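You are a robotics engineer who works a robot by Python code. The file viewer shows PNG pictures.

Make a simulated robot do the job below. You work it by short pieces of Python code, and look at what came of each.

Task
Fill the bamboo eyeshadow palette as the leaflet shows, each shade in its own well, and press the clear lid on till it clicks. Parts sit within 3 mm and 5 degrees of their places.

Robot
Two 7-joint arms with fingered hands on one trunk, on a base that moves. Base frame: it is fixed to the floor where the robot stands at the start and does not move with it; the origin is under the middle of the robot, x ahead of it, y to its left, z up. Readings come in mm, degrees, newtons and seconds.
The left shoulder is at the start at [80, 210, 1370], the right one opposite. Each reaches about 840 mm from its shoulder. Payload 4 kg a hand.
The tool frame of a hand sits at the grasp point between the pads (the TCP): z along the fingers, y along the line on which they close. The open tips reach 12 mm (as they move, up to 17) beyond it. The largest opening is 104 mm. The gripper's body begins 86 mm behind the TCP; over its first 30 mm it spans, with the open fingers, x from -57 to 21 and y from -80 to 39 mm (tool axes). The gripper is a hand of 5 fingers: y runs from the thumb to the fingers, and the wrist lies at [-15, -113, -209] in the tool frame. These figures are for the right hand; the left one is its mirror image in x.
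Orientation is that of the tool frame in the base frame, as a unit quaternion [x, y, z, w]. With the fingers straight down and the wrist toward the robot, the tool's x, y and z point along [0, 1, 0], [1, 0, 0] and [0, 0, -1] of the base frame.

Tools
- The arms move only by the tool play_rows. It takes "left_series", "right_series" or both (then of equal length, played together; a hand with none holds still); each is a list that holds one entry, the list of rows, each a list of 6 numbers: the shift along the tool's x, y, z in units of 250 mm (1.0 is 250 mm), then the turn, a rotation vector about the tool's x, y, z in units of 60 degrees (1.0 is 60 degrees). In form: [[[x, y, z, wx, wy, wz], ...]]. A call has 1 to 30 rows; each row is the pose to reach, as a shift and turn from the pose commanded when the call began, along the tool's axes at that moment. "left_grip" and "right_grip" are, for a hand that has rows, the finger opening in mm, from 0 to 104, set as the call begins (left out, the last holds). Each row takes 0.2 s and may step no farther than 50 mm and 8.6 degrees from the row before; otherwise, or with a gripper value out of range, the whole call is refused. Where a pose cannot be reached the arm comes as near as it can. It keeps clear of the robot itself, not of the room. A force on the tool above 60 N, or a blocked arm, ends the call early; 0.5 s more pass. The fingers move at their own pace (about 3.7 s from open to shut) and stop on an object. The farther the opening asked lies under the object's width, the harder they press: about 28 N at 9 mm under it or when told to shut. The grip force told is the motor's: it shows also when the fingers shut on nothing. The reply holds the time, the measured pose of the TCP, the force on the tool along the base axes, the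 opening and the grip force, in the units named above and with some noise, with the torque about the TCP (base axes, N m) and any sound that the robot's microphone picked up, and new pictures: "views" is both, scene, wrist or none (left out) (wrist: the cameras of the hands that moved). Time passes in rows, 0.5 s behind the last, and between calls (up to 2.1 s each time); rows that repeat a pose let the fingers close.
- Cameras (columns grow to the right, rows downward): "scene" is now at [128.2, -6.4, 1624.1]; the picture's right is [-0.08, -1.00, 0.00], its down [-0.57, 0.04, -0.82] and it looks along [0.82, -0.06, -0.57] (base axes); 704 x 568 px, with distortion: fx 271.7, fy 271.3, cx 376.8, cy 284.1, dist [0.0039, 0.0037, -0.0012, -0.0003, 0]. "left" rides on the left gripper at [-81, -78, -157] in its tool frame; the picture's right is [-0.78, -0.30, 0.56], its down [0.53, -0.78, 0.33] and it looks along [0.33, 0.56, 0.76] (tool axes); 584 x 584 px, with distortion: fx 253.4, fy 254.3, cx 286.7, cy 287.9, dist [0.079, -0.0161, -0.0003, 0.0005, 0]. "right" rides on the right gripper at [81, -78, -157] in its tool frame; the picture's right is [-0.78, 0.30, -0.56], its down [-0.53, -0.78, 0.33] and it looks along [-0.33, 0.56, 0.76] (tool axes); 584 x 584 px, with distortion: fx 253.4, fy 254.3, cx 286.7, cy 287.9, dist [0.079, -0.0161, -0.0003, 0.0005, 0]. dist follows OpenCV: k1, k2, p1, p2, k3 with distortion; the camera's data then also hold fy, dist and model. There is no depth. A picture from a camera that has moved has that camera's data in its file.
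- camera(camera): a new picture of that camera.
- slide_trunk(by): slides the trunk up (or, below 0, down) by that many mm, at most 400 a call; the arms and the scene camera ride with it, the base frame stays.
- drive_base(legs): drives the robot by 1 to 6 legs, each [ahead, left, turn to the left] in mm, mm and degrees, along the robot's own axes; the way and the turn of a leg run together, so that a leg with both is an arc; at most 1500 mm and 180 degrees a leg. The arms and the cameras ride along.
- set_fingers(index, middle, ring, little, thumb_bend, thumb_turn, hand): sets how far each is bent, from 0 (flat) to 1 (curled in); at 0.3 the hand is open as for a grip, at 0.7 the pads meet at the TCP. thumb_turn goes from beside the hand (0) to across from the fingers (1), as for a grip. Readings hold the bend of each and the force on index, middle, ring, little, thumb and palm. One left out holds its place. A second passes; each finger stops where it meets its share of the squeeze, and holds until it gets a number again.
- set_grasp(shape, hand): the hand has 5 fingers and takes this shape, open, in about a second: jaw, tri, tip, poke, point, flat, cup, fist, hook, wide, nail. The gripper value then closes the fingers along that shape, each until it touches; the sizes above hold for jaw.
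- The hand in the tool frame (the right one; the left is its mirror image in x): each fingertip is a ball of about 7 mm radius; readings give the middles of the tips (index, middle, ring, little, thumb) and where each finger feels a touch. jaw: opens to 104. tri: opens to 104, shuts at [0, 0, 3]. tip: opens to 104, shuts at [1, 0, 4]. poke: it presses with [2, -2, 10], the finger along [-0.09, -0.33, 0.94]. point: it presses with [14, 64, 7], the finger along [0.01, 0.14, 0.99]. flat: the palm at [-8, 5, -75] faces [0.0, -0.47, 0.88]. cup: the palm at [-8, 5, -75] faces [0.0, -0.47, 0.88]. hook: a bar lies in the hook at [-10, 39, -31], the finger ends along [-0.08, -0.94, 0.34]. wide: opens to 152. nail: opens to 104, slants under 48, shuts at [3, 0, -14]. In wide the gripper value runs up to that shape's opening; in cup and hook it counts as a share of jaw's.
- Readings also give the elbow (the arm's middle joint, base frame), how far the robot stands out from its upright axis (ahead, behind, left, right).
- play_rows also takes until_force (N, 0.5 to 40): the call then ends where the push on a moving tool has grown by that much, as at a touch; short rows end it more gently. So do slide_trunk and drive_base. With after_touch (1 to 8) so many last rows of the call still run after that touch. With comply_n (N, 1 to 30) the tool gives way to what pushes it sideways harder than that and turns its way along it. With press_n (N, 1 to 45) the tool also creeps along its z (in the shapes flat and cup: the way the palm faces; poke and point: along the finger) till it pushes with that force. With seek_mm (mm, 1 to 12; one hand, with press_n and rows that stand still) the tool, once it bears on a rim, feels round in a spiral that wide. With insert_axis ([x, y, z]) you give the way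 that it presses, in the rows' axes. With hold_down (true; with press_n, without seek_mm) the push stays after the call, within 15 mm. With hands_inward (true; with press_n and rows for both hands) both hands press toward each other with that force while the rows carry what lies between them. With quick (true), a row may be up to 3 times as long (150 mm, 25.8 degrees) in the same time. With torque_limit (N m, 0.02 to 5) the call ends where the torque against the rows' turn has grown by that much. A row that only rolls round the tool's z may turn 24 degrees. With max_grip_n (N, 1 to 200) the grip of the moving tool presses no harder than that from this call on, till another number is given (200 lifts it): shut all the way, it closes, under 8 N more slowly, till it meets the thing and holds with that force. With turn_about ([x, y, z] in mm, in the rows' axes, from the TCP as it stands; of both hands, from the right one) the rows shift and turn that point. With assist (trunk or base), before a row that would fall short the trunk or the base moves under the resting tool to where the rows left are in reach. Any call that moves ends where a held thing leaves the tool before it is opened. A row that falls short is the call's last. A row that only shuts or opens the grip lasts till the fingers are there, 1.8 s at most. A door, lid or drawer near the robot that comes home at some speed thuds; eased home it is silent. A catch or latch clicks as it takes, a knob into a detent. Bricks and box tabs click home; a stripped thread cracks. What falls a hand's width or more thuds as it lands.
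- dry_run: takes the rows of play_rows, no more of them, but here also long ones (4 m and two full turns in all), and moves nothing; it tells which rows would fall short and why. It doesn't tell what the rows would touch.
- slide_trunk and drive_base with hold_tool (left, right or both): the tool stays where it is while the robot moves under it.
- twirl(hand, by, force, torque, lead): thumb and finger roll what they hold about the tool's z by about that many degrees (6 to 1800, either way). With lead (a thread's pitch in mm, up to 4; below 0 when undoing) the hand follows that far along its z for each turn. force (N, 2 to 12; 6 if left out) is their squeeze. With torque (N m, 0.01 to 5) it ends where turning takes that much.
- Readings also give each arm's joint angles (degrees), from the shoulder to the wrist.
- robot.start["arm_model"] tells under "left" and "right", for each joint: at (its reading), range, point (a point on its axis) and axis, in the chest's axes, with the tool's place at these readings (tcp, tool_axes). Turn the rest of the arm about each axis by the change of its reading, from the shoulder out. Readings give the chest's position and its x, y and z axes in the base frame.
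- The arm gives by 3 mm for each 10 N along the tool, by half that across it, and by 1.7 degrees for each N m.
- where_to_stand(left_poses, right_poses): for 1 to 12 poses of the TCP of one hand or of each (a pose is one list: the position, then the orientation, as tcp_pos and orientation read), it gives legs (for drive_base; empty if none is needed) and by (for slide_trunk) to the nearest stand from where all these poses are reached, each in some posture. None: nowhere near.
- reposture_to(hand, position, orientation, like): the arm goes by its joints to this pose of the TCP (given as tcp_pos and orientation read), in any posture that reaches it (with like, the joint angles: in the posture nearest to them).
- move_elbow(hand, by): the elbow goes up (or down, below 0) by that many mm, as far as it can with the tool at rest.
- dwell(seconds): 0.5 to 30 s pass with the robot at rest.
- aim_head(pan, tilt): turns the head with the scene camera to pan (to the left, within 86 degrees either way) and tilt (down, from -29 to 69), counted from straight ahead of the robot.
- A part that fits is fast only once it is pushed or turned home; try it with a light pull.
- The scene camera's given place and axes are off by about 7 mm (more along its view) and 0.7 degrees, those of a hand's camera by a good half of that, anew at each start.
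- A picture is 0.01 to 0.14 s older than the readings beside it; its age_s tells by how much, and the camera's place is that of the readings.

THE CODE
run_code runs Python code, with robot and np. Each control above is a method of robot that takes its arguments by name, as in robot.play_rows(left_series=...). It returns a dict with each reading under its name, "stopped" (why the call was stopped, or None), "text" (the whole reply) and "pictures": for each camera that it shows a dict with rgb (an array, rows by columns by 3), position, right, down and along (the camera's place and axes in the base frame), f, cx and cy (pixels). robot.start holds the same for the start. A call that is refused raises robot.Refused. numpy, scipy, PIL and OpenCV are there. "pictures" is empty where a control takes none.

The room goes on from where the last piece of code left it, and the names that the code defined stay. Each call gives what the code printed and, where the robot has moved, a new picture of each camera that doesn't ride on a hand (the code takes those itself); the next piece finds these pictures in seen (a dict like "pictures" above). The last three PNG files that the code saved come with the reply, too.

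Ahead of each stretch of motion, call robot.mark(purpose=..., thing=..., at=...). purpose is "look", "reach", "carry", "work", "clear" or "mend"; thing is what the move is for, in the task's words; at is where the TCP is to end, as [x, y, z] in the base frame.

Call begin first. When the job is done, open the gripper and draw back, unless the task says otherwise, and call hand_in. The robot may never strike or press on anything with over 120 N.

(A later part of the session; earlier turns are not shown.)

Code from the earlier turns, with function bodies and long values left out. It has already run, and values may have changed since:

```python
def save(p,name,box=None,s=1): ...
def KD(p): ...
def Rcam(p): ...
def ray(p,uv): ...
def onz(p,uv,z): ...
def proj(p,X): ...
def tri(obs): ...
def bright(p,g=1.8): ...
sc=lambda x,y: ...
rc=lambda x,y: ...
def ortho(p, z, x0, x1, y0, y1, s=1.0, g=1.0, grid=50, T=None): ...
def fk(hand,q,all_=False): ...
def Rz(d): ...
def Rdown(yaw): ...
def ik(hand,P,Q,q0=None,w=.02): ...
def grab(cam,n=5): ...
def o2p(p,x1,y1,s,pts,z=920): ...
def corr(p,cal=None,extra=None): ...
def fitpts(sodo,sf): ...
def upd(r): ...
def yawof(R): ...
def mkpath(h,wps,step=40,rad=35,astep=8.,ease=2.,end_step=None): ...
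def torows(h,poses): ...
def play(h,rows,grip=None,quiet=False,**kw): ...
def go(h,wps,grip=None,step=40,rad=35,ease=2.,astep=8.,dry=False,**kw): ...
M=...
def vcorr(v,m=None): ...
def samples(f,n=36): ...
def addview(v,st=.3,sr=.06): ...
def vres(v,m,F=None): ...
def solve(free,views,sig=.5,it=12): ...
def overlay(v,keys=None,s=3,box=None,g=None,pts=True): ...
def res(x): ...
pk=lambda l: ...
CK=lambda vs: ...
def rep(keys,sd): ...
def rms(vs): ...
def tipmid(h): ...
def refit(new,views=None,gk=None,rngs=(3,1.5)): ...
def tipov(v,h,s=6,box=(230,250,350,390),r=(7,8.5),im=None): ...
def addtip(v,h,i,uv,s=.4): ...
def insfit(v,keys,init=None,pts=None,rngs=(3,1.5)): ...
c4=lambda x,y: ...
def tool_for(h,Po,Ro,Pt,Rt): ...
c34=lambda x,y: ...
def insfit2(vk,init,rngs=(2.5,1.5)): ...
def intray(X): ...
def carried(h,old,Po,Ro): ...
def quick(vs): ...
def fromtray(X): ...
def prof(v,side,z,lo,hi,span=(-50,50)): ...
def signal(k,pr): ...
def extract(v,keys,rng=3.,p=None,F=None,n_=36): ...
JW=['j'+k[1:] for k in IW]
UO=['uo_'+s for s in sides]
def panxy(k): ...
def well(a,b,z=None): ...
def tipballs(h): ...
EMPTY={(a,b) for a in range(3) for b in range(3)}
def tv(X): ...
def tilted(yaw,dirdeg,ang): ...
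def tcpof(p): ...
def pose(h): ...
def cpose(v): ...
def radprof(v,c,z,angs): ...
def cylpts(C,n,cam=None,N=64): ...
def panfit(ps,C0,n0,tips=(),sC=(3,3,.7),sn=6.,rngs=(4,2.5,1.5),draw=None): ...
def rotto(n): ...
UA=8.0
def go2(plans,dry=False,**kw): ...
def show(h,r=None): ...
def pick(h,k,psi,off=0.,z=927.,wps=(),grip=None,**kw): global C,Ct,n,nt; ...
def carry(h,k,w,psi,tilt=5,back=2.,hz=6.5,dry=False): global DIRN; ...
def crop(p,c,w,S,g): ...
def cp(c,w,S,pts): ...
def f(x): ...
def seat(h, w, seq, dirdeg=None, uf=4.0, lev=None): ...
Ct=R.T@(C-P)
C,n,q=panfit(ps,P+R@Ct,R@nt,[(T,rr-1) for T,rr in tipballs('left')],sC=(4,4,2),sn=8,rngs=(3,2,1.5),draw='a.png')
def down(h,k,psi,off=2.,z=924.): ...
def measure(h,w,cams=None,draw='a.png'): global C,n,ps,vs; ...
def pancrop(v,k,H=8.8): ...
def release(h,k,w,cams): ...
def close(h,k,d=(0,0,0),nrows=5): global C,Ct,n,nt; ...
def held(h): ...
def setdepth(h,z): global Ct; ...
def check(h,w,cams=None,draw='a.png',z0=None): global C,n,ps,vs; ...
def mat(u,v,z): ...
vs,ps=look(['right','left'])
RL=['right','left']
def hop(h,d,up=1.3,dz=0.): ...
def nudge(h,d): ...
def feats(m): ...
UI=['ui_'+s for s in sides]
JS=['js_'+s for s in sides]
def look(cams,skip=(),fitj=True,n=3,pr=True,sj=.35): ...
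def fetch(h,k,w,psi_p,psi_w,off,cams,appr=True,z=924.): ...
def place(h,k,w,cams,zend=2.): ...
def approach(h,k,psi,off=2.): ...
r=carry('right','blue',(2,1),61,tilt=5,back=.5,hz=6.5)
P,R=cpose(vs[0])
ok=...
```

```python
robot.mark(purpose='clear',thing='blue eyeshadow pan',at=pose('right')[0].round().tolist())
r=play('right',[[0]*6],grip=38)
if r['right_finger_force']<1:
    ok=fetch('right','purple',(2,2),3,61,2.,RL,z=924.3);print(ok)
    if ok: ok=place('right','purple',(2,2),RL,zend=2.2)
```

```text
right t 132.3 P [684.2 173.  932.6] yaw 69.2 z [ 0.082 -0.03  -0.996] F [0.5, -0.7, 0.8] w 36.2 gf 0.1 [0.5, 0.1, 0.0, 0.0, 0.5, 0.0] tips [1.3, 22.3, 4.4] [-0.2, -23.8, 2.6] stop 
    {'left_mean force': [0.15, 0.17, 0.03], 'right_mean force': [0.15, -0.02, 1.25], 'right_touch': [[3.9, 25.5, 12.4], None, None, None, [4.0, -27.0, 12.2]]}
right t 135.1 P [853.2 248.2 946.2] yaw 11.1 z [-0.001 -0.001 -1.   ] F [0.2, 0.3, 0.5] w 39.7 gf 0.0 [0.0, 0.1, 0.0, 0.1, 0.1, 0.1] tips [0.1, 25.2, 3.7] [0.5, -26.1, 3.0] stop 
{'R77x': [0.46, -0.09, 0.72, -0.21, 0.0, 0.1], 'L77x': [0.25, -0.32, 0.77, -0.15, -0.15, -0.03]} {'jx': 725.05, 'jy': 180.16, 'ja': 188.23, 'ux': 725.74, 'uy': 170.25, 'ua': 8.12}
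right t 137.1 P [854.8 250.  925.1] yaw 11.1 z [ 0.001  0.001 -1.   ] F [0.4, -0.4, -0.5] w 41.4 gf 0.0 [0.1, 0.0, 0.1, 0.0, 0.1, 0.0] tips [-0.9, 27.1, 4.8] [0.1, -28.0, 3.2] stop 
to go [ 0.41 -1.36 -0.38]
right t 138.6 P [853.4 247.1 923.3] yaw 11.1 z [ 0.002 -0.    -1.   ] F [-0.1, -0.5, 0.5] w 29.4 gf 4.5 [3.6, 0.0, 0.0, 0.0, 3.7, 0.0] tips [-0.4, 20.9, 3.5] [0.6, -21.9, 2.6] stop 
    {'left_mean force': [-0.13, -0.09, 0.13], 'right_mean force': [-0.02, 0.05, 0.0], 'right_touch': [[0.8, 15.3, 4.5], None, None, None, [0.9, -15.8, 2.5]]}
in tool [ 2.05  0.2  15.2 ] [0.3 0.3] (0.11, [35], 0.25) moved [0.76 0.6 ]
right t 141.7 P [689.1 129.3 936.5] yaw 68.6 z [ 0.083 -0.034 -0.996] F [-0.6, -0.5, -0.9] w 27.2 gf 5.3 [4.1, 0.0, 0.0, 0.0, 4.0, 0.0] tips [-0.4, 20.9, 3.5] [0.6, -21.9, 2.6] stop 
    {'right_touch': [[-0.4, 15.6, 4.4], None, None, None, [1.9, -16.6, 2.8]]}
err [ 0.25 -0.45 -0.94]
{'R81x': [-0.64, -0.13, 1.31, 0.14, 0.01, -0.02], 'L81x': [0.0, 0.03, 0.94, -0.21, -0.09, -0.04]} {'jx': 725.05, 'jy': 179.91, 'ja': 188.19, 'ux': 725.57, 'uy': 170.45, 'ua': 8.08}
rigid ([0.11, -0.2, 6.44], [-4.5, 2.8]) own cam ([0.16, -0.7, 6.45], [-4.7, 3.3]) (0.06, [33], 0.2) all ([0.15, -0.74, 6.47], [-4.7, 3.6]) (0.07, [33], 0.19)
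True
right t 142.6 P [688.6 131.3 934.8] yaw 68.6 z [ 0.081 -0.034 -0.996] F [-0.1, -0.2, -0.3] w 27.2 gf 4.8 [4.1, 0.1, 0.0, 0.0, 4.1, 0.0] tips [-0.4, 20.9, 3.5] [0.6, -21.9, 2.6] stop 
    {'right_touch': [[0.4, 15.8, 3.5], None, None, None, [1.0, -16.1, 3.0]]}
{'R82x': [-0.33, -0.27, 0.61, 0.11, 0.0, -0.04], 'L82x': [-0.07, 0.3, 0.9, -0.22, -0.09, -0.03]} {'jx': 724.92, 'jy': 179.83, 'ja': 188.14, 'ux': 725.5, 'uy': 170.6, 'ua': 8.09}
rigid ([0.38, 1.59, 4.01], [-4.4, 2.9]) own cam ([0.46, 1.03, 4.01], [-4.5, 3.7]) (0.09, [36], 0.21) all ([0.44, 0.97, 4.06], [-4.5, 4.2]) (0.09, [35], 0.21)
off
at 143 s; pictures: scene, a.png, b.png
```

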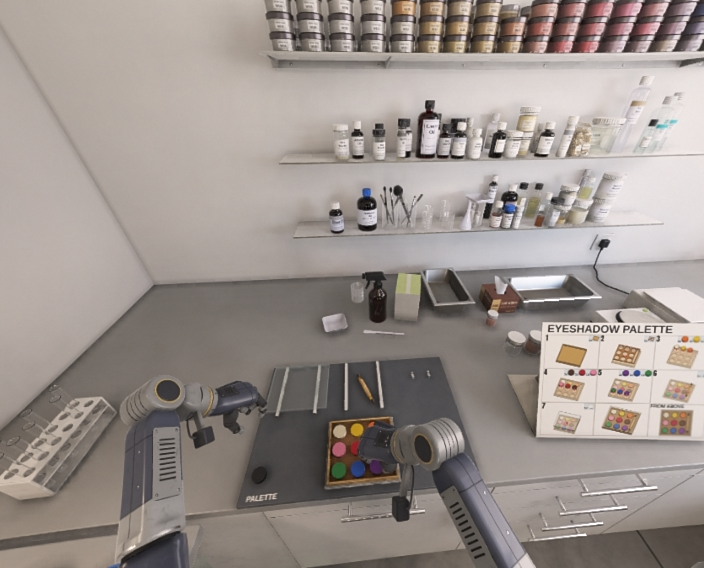

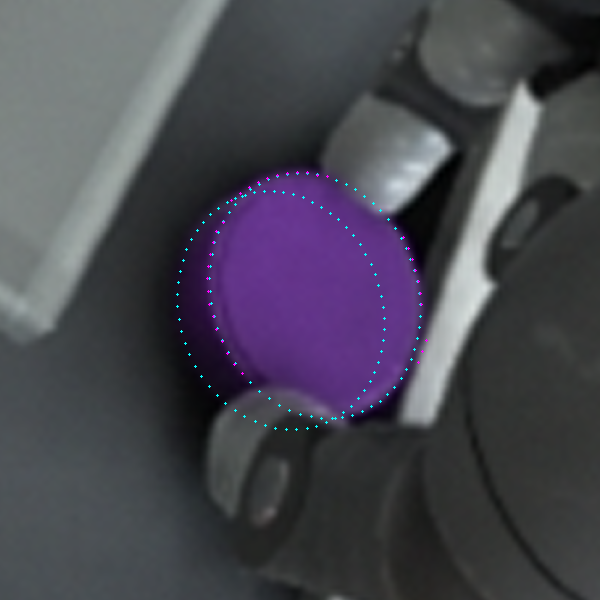

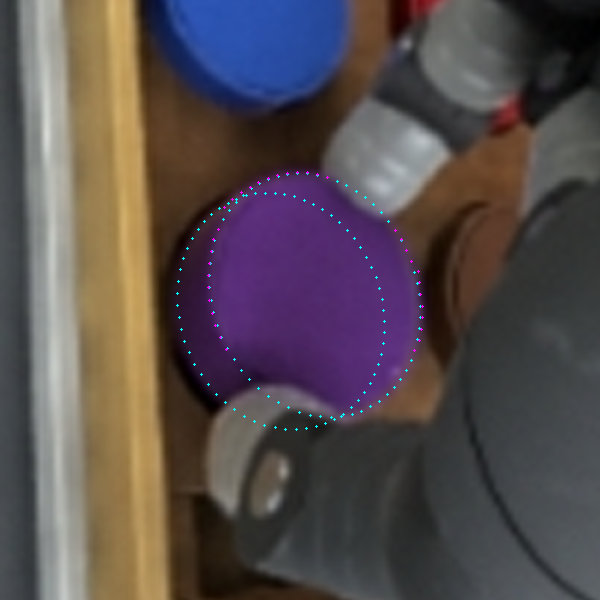

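```python
ims=[]
for v in('R81x','R82x'):
    ims.append(overlay(v,['jw00']+JS+UI+UO,9,(225,290,300,400),g=5))
save(np.hstack(ims),'a.png')
save(overlay('R82x',JW+JS+UI+UO,3,(180,150,420,480),g=2.2),'b.png')
save(overlay('R77x',JW+JS+UI+UO,2,None,g=2.2),'c.png')
```

```text
at 143 s; pictures: a.png, b.png, c.png
```

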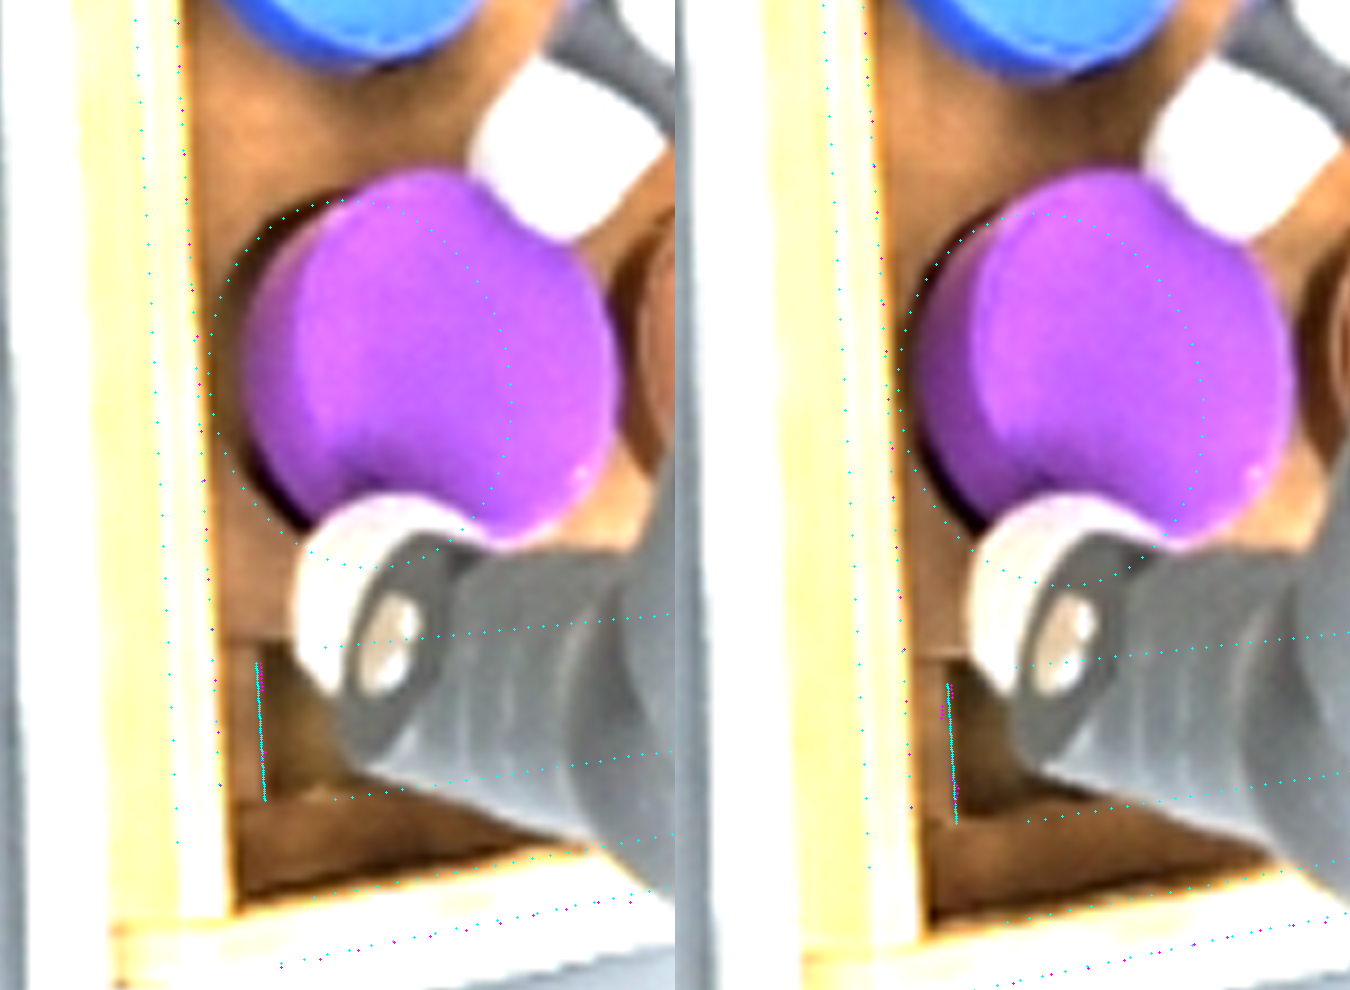

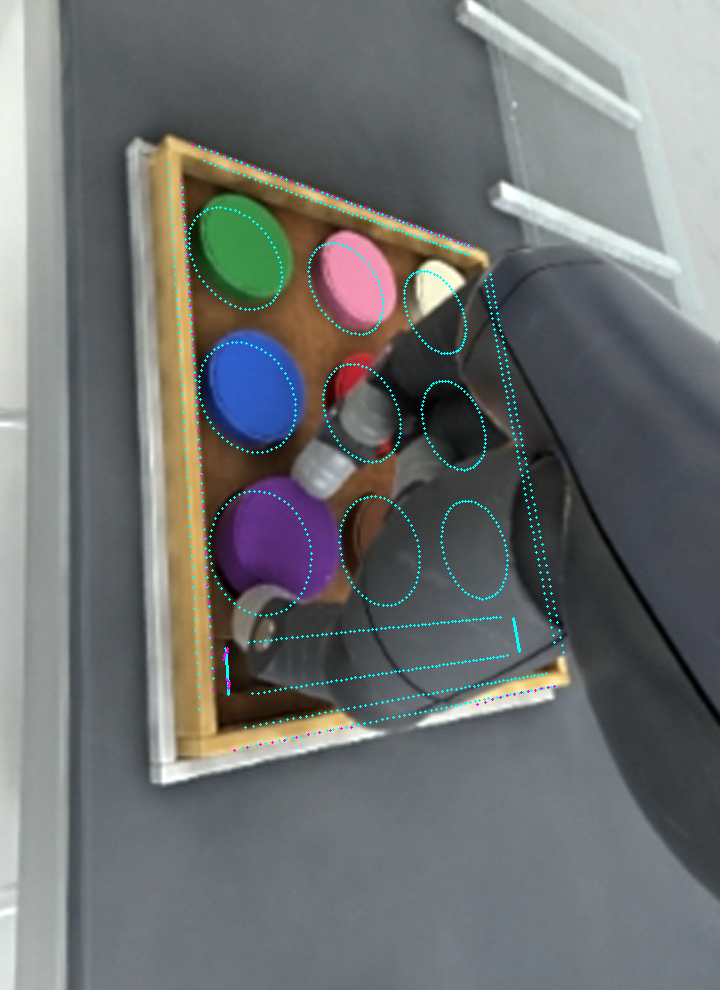

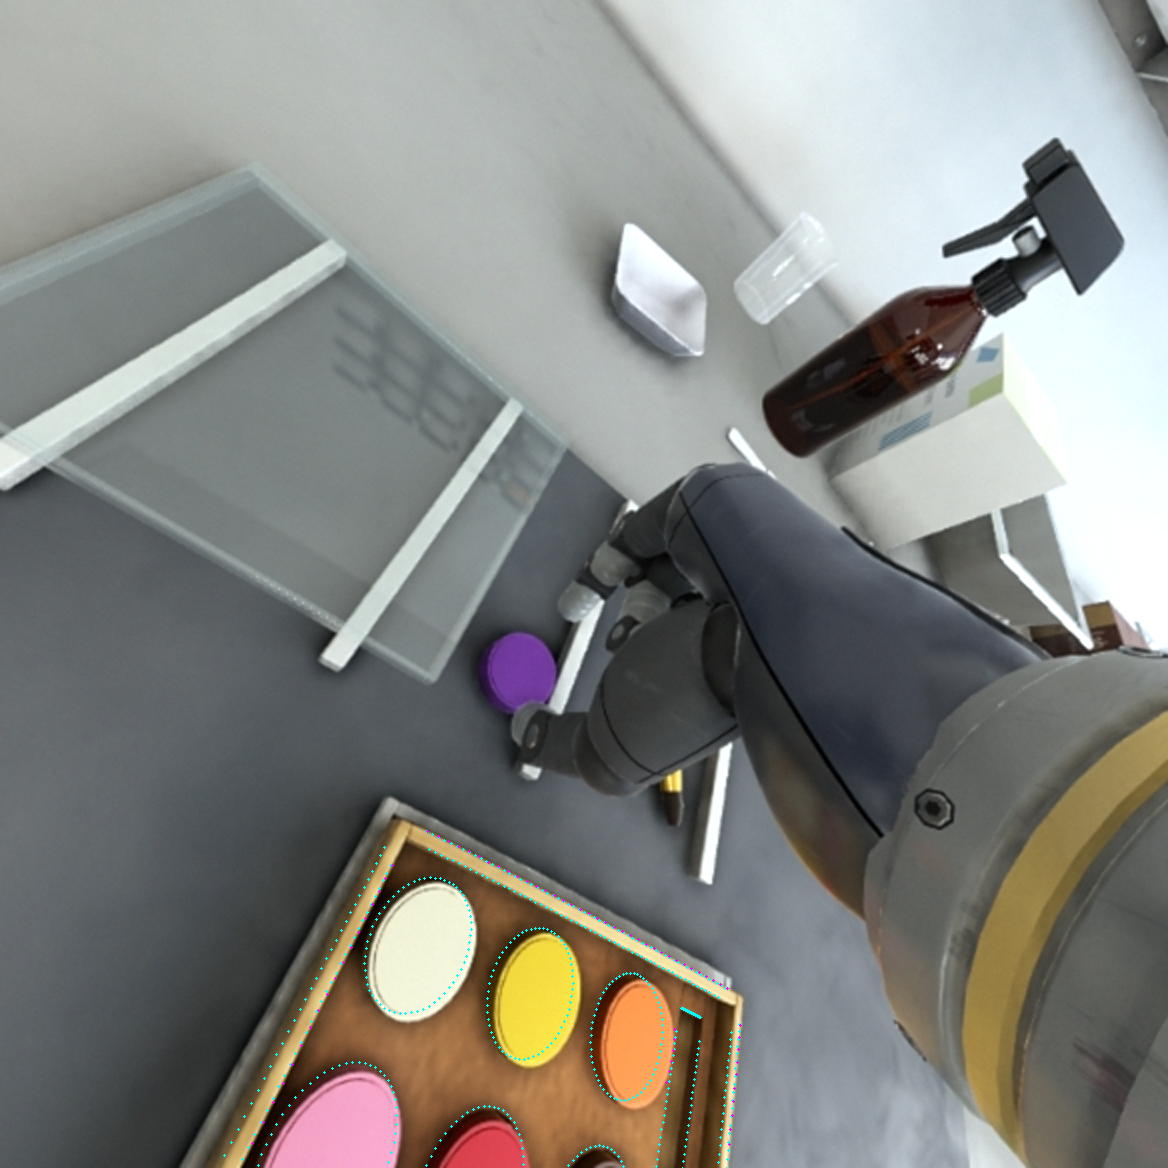

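```python
M['jy']+=.75;M['jx']+=.25;M['uy']=170.3;M['ux']=725.8
r=nudge('right',(0,-.3,-2.0));measure('right',(2,2),RL,draw='b.png')
def release(h,k,w,cams):
    robot.mark(purpose='clear',thing=k+' eyeshadow pan',at=pose(h)[0].round().tolist())
    P,R=pose(h);r=play(h,torows(h,[(P+[0,0,z],R) for z in(0,0,.8)]),grip=37)
    check(h,w,cams,draw='c.png')
if np.linalg.norm((C-well(2,2))[:2])<.9: release('right','purple',(2,2),RL)
```

```text
right t 144.0 P [688.5 131.9 931.3] yaw 68.6 z [ 0.085 -0.031 -0.996] F [0.0, -0.6, 4.1] w 29.0 gf 5.0 [7.4, 0.0, 0.0, 0.1, 4.3, 0.1] tips [0.0, 20.4, 3.8] [-1.4, -22.5, 1.6] stop 
    {'right_touch': [[1.0, 17.5, 6.7], None, None, None, [0.2, -16.3, 1.8]]}
{'R83x': [-0.17, -0.28, 1.3, 0.12, -0.03, -0.06], 'L83x': [0.03, 0.13, 0.88, -0.2, -0.1, -0.04]} {'jx': 724.94, 'jy': 180.23, 'ja': 188.06, 'ux': 725.62, 'uy': 170.61, 'ua': 8.07}
rigid ([0.62, 1.68, 1.25], [-4.7, 2.8]) own cam ([1.37, 0.6, 1.26], [-4.8, 4.0]) (0.11, [36], 0.18) all ([1.38, 0.51, 1.29], [-4.9, 4.7]) (0.09, [37], 0.17)
at 144 s; pictures: scene, b.png
```

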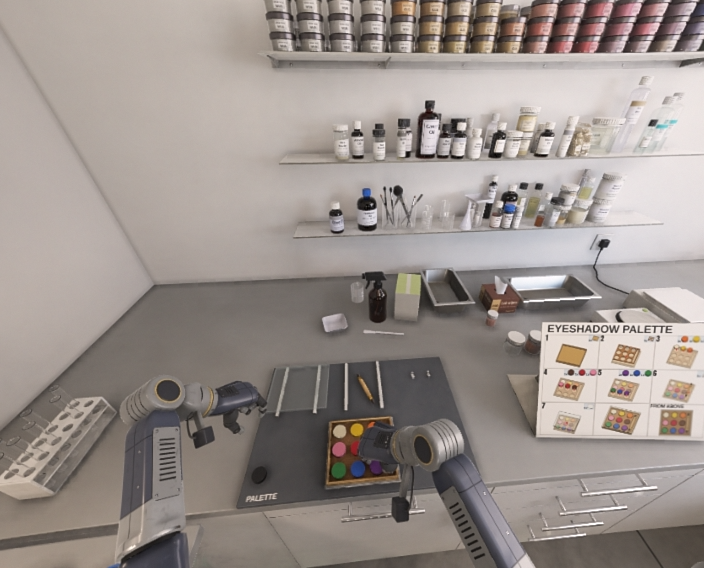

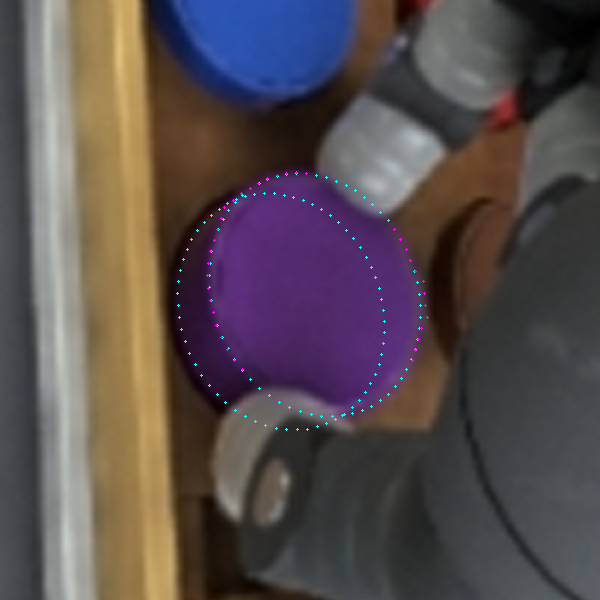

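```python
release('right','purple',(2,2),RL)
```

```text
right t 145.6 P [689.  130.6 932.5] yaw 68.7 z [ 0.083 -0.03  -0.996] F [-1.1, -0.4, 3.4] w 35.3 gf 0.0 [2.6, 0.0, 0.0, 0.0, 0.0, 0.0] tips [0.0, 25.0, 4.2] [-0.9, -25.0, 2.0] stop 
    {'right_touch': [[2.8, 27.3, 11.9], None, None, None, None]}
{'R84x': [-0.9, 0.1, 0.22, 0.09, 0.08, -0.05], 'L84x': [-0.11, 0.01, 0.91, -0.22, -0.06, -0.02]} {'jx': 725.09, 'jy': 180.02, 'ja': 188.08, 'ux': 725.46, 'uy': 170.64, 'ua': 8.1}
seen [-0.01  0.96 -2.57] tilt [-0.3  0.1] (0.06, [48], 0.18)
at 146 s; pictures: scene, c.png
```

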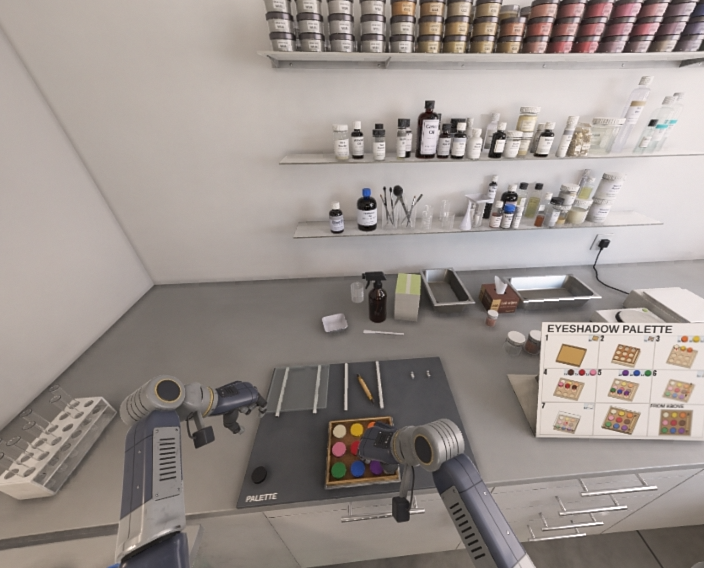

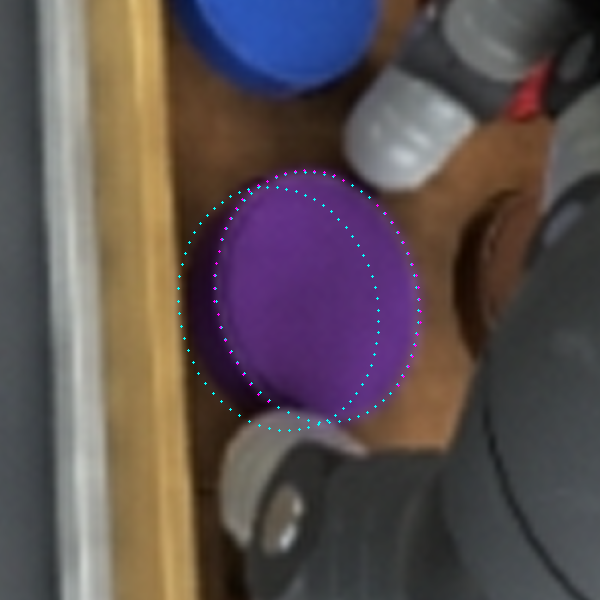

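```python
EMPTY.discard((2,2))
A0=np.array([893.,180.,0]);aa=31.5
def Tap(P): return (P*[1,1,0])@Rz(aa).T+A0+P*[0,0,1]
ims=[ortho(vcorr(v),914.3,-65,65,-16,16,8,g=(2 if v[0]=='R' else 1.1),grid=10,T=Tap) for v in('R1','R2','R21x','L26x','L28x')]
save(np.hstack(ims),'a.png')
S=grab('scene',12);save(S,'b.png',(644,368,704,442),14)
```

```text
at 146 s; pictures: a.png, b.png
```

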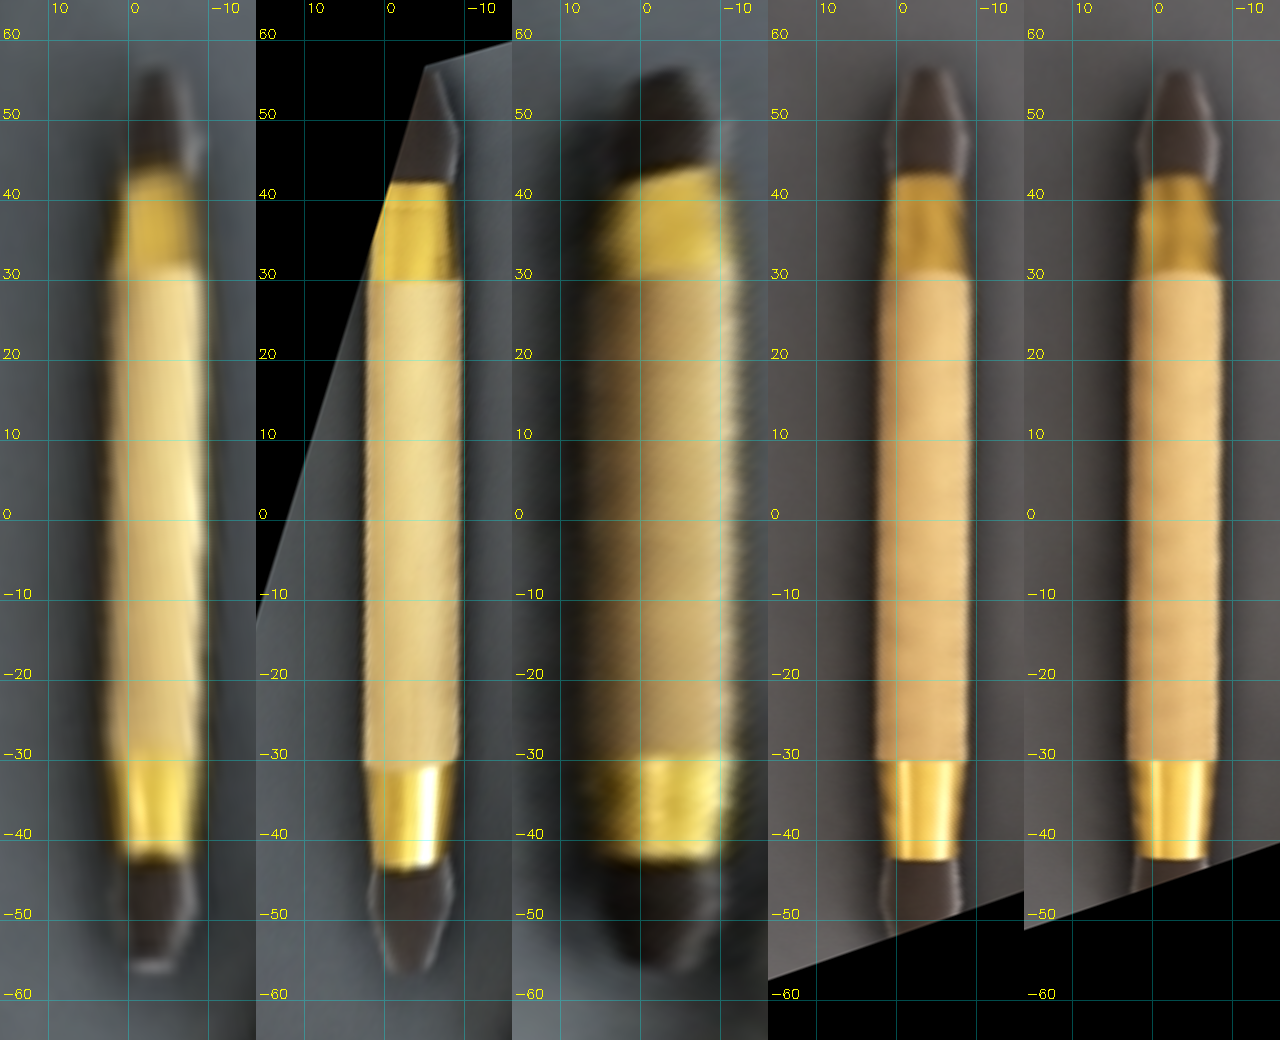

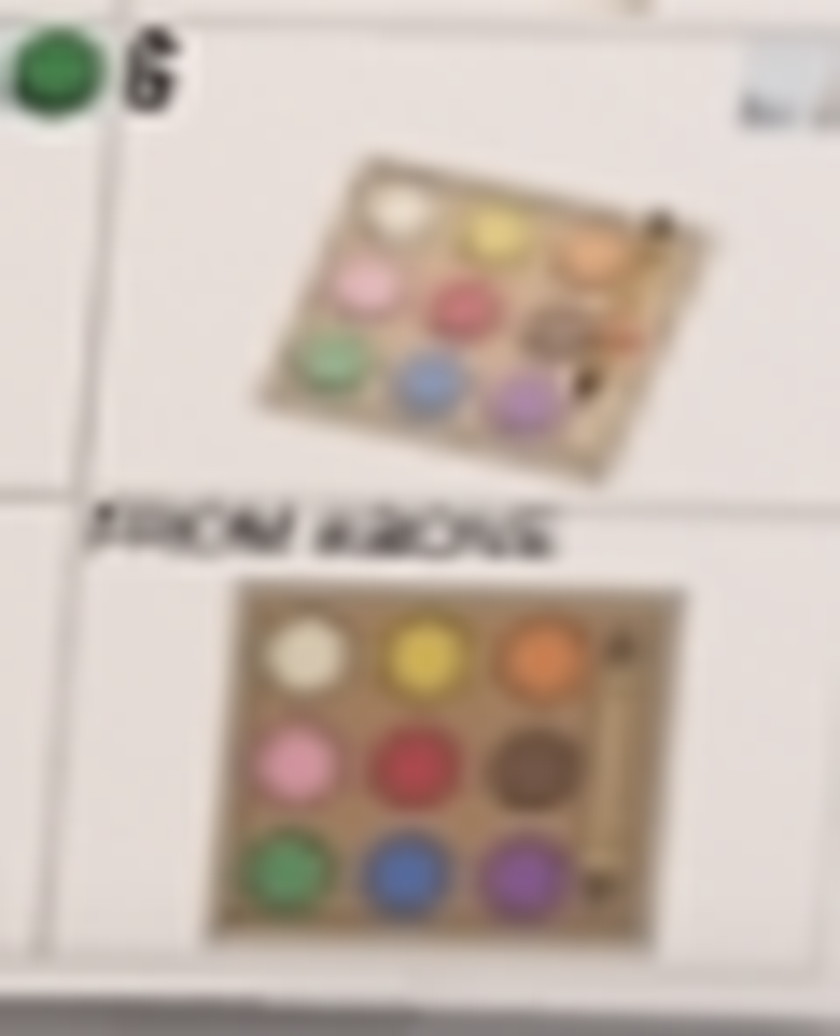

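```python
AC=A0+Rz(aa)@[0.1,-3.2,0];AA=31.2
P,R=pose('right');Rg=Rdown(AA-90);Pg=AC-Rg@[0,-.5,0]+[0,0,923.5];a=-R[:,0]*[1,1,0]
plans={'right':([(P+a*3+[0,0,38],R),(mat(-45,-215,968),Rdown(UA+48))],None,0,dict(rad=20,step=40,ease=2.5)),'left':([(Pg+[0,0,24],Rg)],22,2,dict(step=40,ease=2.5))}
d=go2(plans,dry=True);print(d);print(go('left',[(Pg+[0,0,24],Rg),(Pg-[0,0,3],Rg)],dry=True))
if d[1].startswith('every row'):
    robot.mark(purpose='reach',thing='applicator brush',at=Pg.round().tolist())
    r=go2(plans)
    vs,ps=look(['left','right'],sj=.6)
    save(overlay(vs[0],JW+JS+UI+UO,2,None,g=1.2),'a.png');save(overlay(vs[1],JW+JS+UI+UO,4,(100,0,420,260),g=2),'b.png')
    save(ortho(ps[0],915,-65,65,-16,16,8,g=1.1,grid=10,T=Tap),'c.png')
```

```text
({'right': 8, 'left': 12}, 'every row is in reach\nleft fingertips at the last pose, as now bent (base frame): [[908.0, 155.0, 947.0], [900.0, 184.0, 999.0], [913.0, 195.0, 1006.0], [922.0, 202.0, 1013.0], [882.0, 198.0, 948.0]]\nright fingertips at the last pose, as now bent (base frame): [[727.0, -27.0, 963.0], [718.0, -55.0, 1024.0], [731.0, -66.0, 1031.0], [739.0, -73.0, 1036.0], [700.0, -69.0, 965.0]]')
(10, 'every row is in reach\nleft fingertips at the last pose, as now bent (base frame): [[908.0, 155.0, 920.0], [900.0, 184.0, 972.0], [913.0, 195.0, 979.0], [922.0, 202.0, 986.0], [882.0, 198.0, 921.0]]')
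right t 148.9 P [710.9 -46.6 967.4] yaw 56.1 z [-0.005 -0.001 -1.   ] F [-0.2, 0.7, -0.3] w 36.8 gf 0.0 [0.0, 0.0, 0.0, 0.0, 0.0, 0.0] tips [0.4, 26.6, 4.9] [0.7, -27.0, 2.6] stop 
left t 148.9 P [894.3 176.7 950.5] yaw -58.8 z [ 0.001  0.003 -1.   ] F [-0.9, 0.1, 0.0] w 21.1 gf 0.2 [0.0, 0.1, 0.0, 0.0, 0.0, 0.0] tips [-0.1, 18.1, 4.4] [-0.1, -19.3, 2.5] stop 
{'L85x': [0.5, -1.11, 0.6, -0.14, -0.03, 0.02], 'R85x': [0.49, -1.28, 0.29, -0.01, 0.06, -0.06]} {'jx': 724.5, 'jy': 180.4, 'ja': 187.96, 'ux': 725.47, 'uy': 170.0, 'ua': 8.09}
at 149 s; pictures: scene, a.png, b.png, c.png
```

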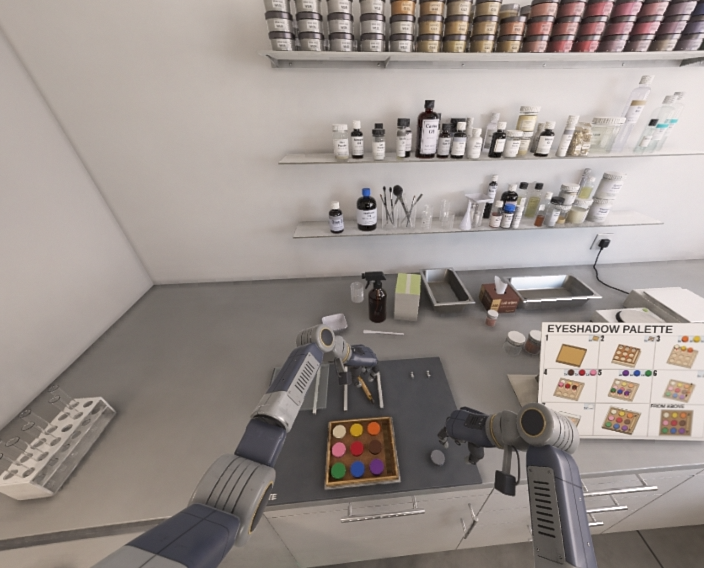

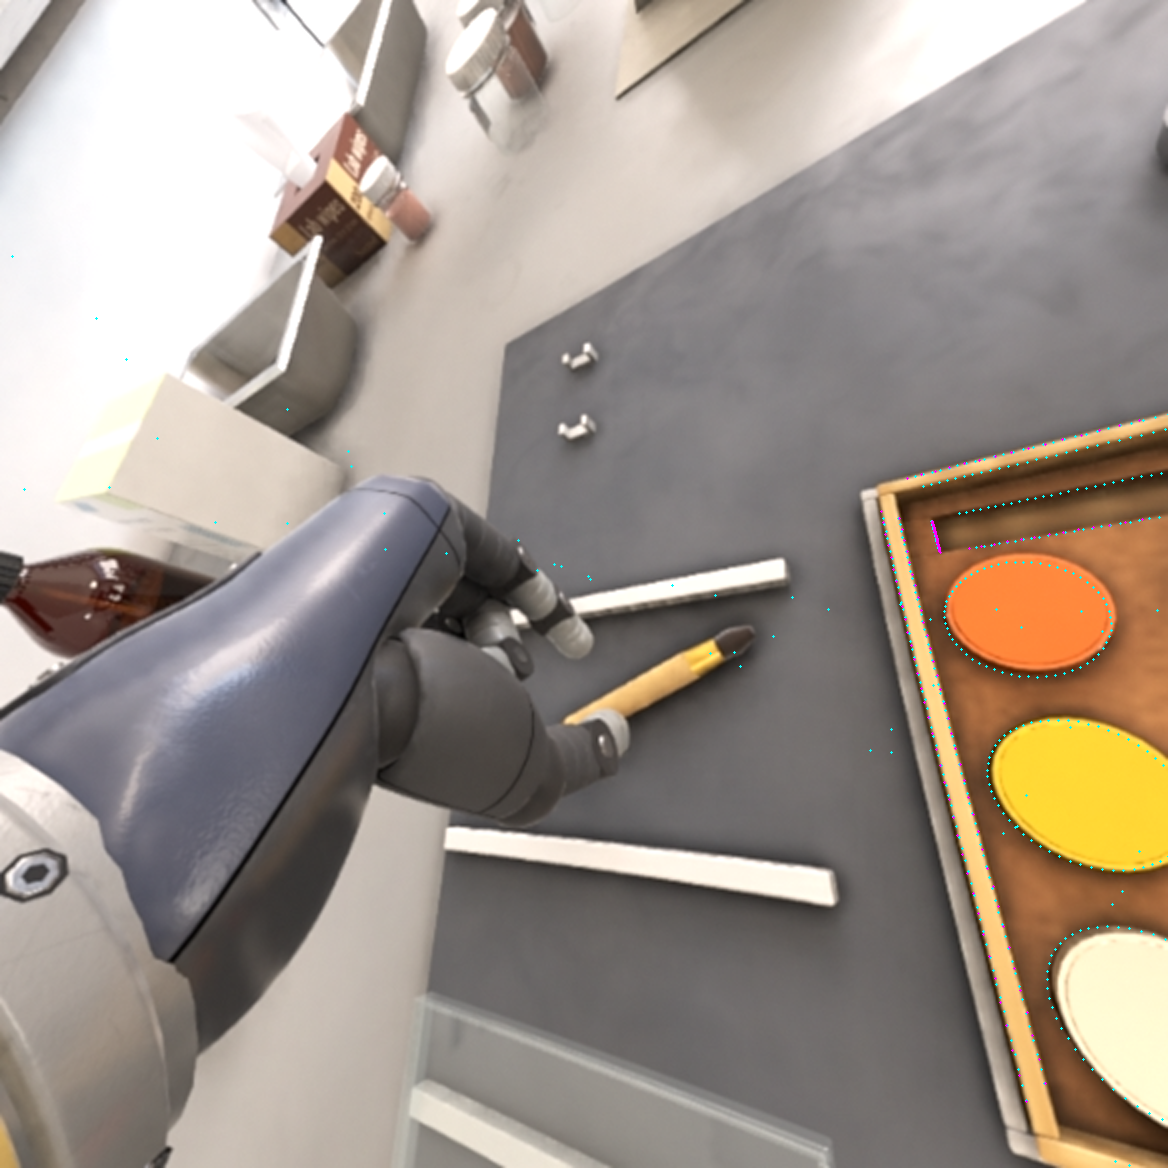

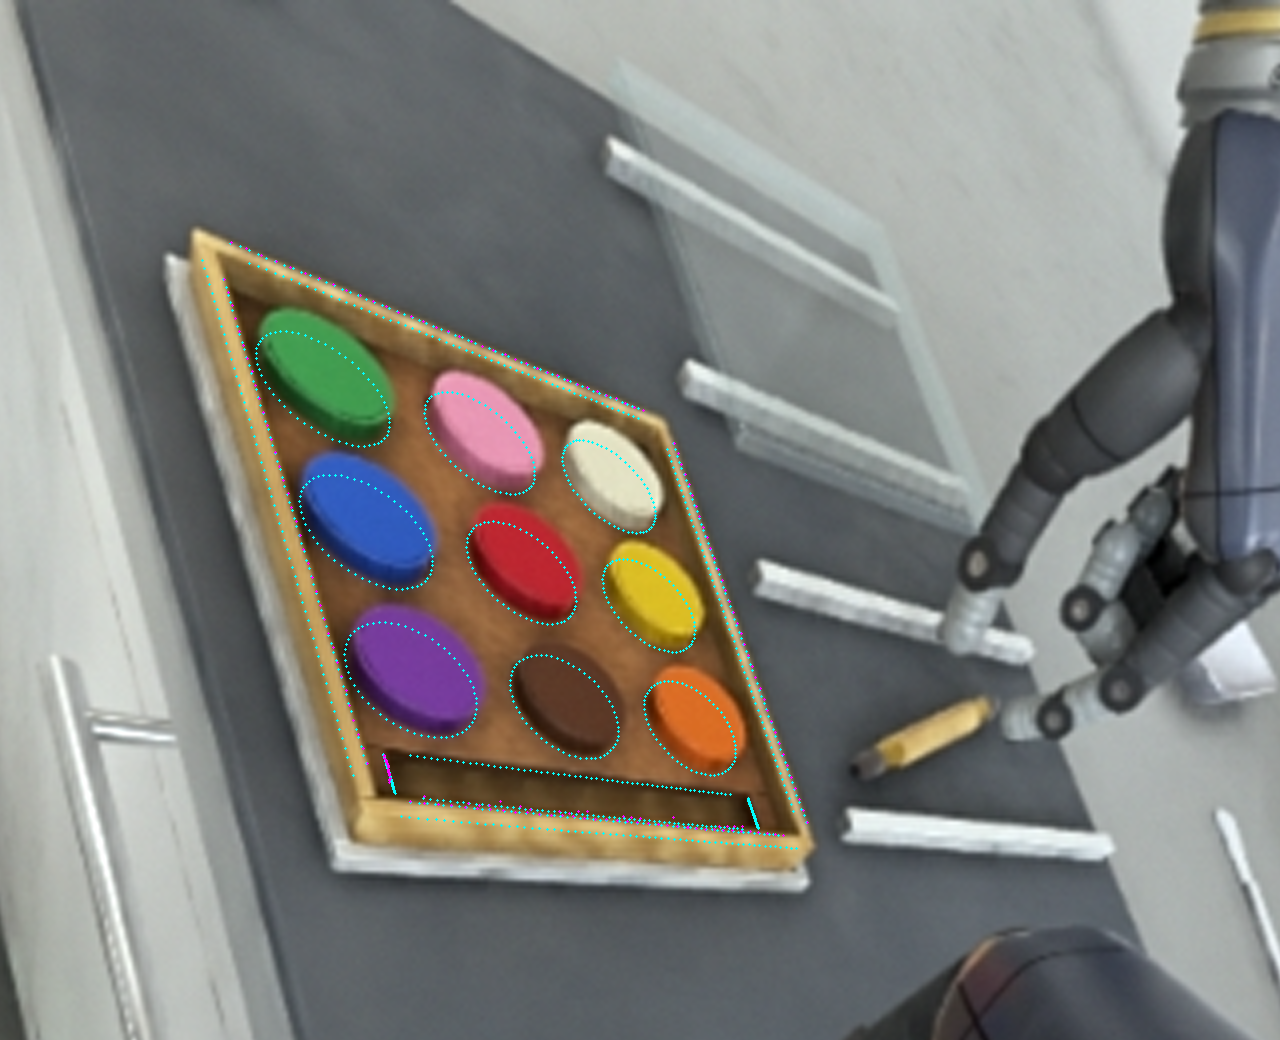

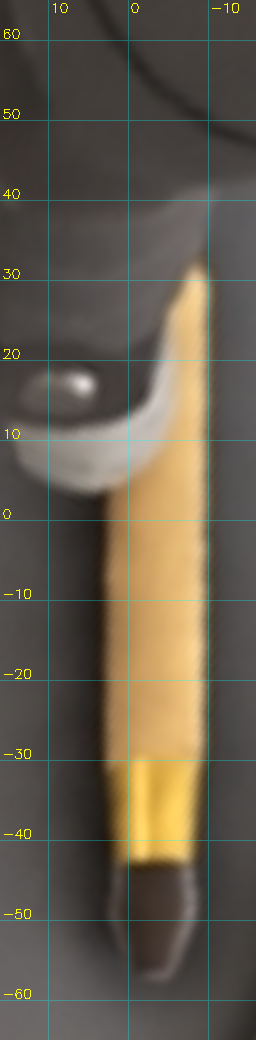

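```python
M['s_v0']=65.9
dP=pose('left')[0]-cpose(vs[0])[0];Pg=AC-Rg@[0,-.5,0]+[0,0,922.8]
r=go('left',[(Pg+dP,Rg)],step=9,grip=20)
vs,ps=look(['left'],fitj=False);d=Pg-cpose(vs[0])[0];print(d)
if np.abs(d).max()<3.5:
    P,R=pose('left');r=play('left',torows('left',[(P+d*.7,R)]*5),grip=0,max_grip_n=5)
    vs,ps=look(['left','right'],fitj=False)
    save(np.hstack([ortho(p,915,-65,65,-22,22,8,g=g,grid=10,T=Tap) for p,g in zip(ps,(1.1,2))]),'c.png')
    save(bright(ps[1],2),'b.png',(280,120,400,230),8)
```

```text
left t 150.1 P [894.5 177.5 920.7] yaw -58.9 z [-0.002 -0.006 -1.   ] F [0.3, -0.5, 0.1] w 19.1 gf 0.1 [0.0, 0.1, 0.1, 0.0, 0.0, 0.2] tips [0.0, 17.3, 3.8] [0.0, -17.2, 2.6] stop 
{'L86x': [0.44, 0.09, 0.35, -0.02, 0.01, 0.03]} {}
[ 0.05402125 -0.69408245  1.74264117]
left t 151.6 P [896.9 176.9 921.9] yaw -58.7 z [ 0.001 -0.007 -1.   ] F [0.0, 0.7, 1.4] w 3.8 gf 5.2 [5.3, 0.0, 0.0, 0.0, 5.0, 0.0] tips [-2.0, 9.7, 4.7] [-0.2, -9.7, 3.2] stop 
    {'left_mean force': [0.44, 0.07, 0.83], 'left_touch': [[-1.9, 5.1, 5.6], None, None, None, [0.6, -3.9, 5.8]], 'right_mean force': [-0.11, -0.02, 0.19]}
{'L87x': [0.04, -0.3, 0.14, -0.03, -0.0, -0.0], 'R87x': [0.48, -0.97, 0.43, -0.01, 0.05, -0.04]} {}
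at 152 s; pictures: scene, c.png, b.png
```

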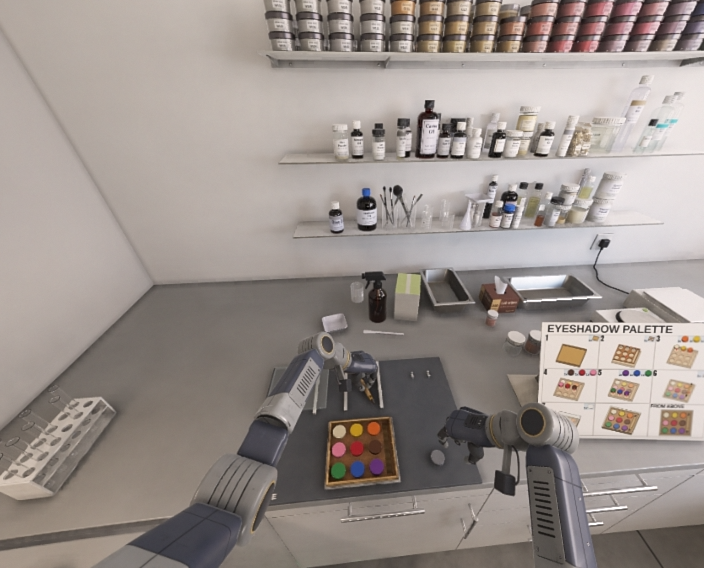

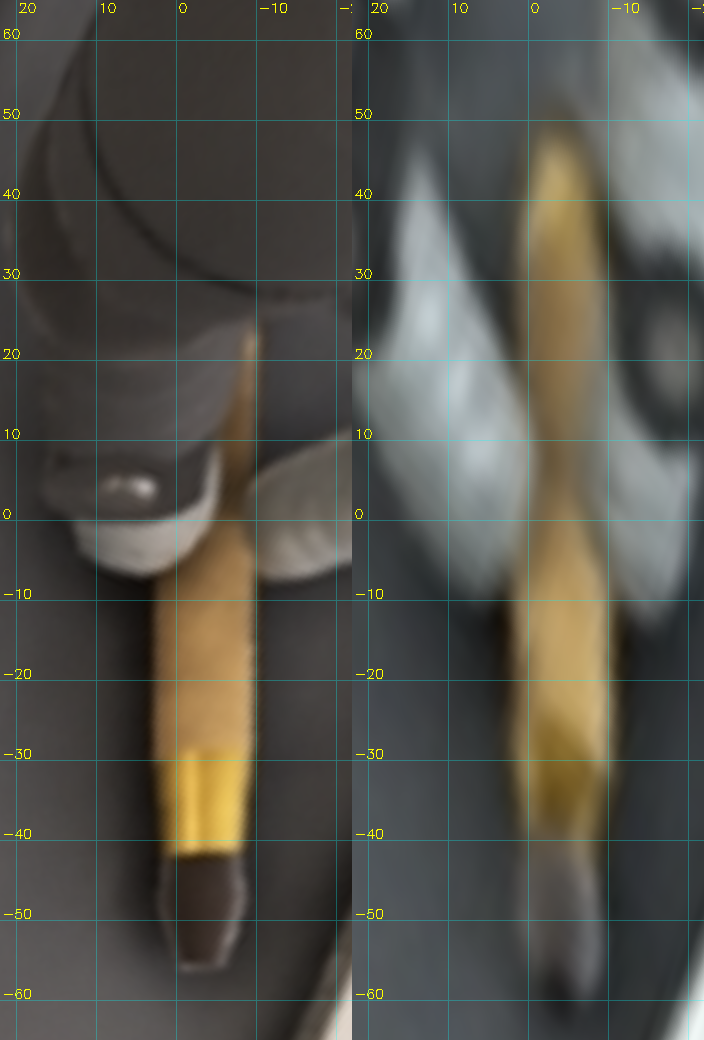

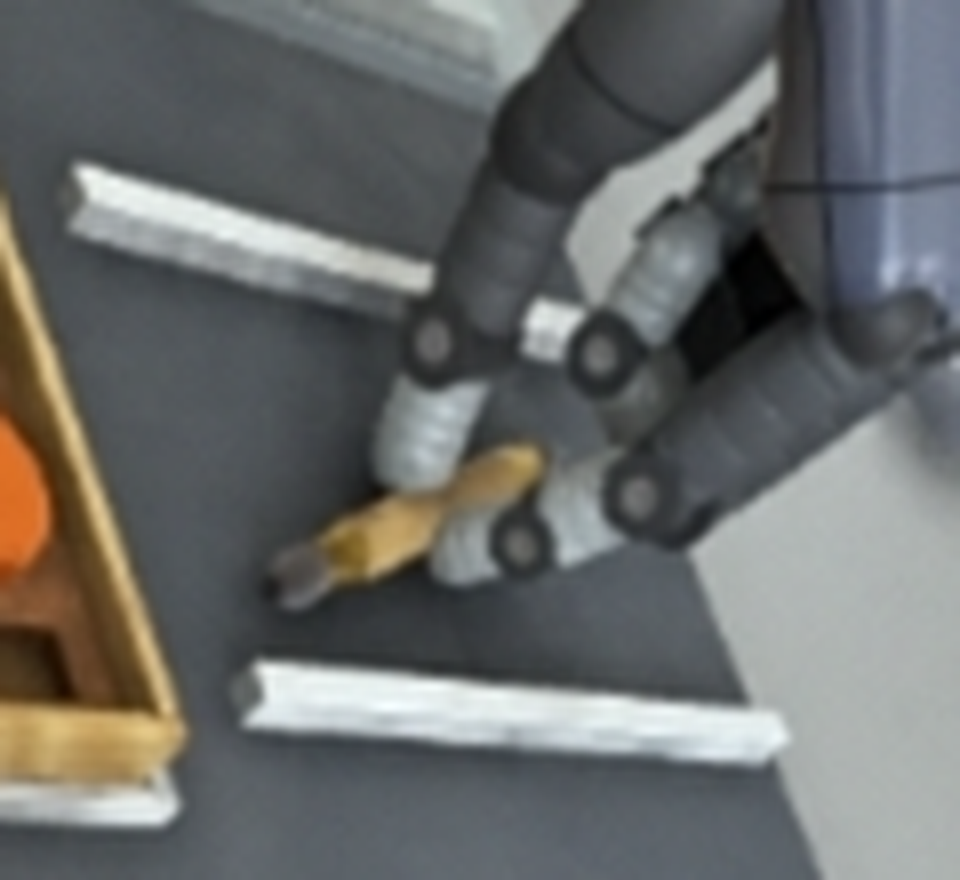

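```python
P,R=cpose(vs[0]);Aw=A0+Rz(aa)@[.3,-3.4,0]+[0,0,915];At=R.T@(Aw-P);Adt=R.T@(Rz(31.2)@[1,0,0]);print(At,Adt)
def slot(z): return np.array([M['jx'],M['jy'],z])+Rz(M['ja'])@[0,72.3,0]
Rt=Rz(M['ja']-180-31.2)@R;Pt=slot(935)-Rt@At;P,R=pose('left')
wp=[(P+[0,0,40],R),(Pt+[0,0,20],Rt),(Pt,Rt)];d=go('left',wp,dry=True,rad=20);print(d)
if d[1].startswith('every'):
    robot.mark(purpose='carry',thing='applicator brush',at=(Pt-[0,0,5]).round().tolist())
    r=go('left',wp,rad=20,step=26,astep=5,ease=3)
    vs,ps=look(['left','right','scene'])
    P,R=cpose(vs[0]);Aw=P+R@At;print(tv(Aw-slot(0)))
    Tsl=lambda P:(P*[1,1,0])@Rz(M['ja']-180).T+slot(0)+P*[0,0,1]
    save(np.hstack([ortho(p,Aw[2],-68,68,-22,22,8,g=g,grid=10,T=Tsl) for p,g in zip(ps,(1.1,2,1.2))]),'a.png')
    save(overlay(vs[0],JS+UI+UO,3,(180,220,520,560),g=1.2),'b.png');save(overlay(vs[1],JS+UI+UO,8,(170,120,330,240),g=2),'c.png')
```

```text
[-1.24263549 -1.7188877   7.04864103] [ 0.99999343  0.00223165 -0.0028567 ]
(8, 'every row is in reach\nleft fingertips at the last pose, as now bent (base frame): [[734.0, 98.0, 940.0], [742.0, 113.0, 997.0], [758.0, 118.0, 1004.0], [770.0, 121.0, 1011.0], [733.0, 117.0, 941.0]]')
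left t 152.6 P [883.2 174.  959.7] yaw -59.1 z [ 0.    -0.007 -1.   ] F [-0.7, 0.4, -0.4] w 0.0 gf 4.7 [0.0, 0.0, 0.0, 0.0, 0.0, 0.0] tips [-1.9, 4.5, 5.7] [-0.3, -6.7, 3.0] stop stopped in row 4 (left hand): the held thing left the tool; the commanded pose is now the measured one
{'L88x': [0.9, -0.81, 0.14, -0.03, -0.12, -0.02], 'R88x': [1.46, -0.27, 0.56, 0.02, -0.03, -0.03], 'S88x': [0.48, 0.13, -0.84, -0.06, 0.03, 0.12]} {'jx': 724.49, 'jy': 180.38, 'ja': 187.99, 'ux': 725.48, 'uy': 169.77, 'ua': 8.17}
[155.70106481  43.4024159  953.03278429]
at 153 s; pictures: scene, a.png, b.png, c.png
```

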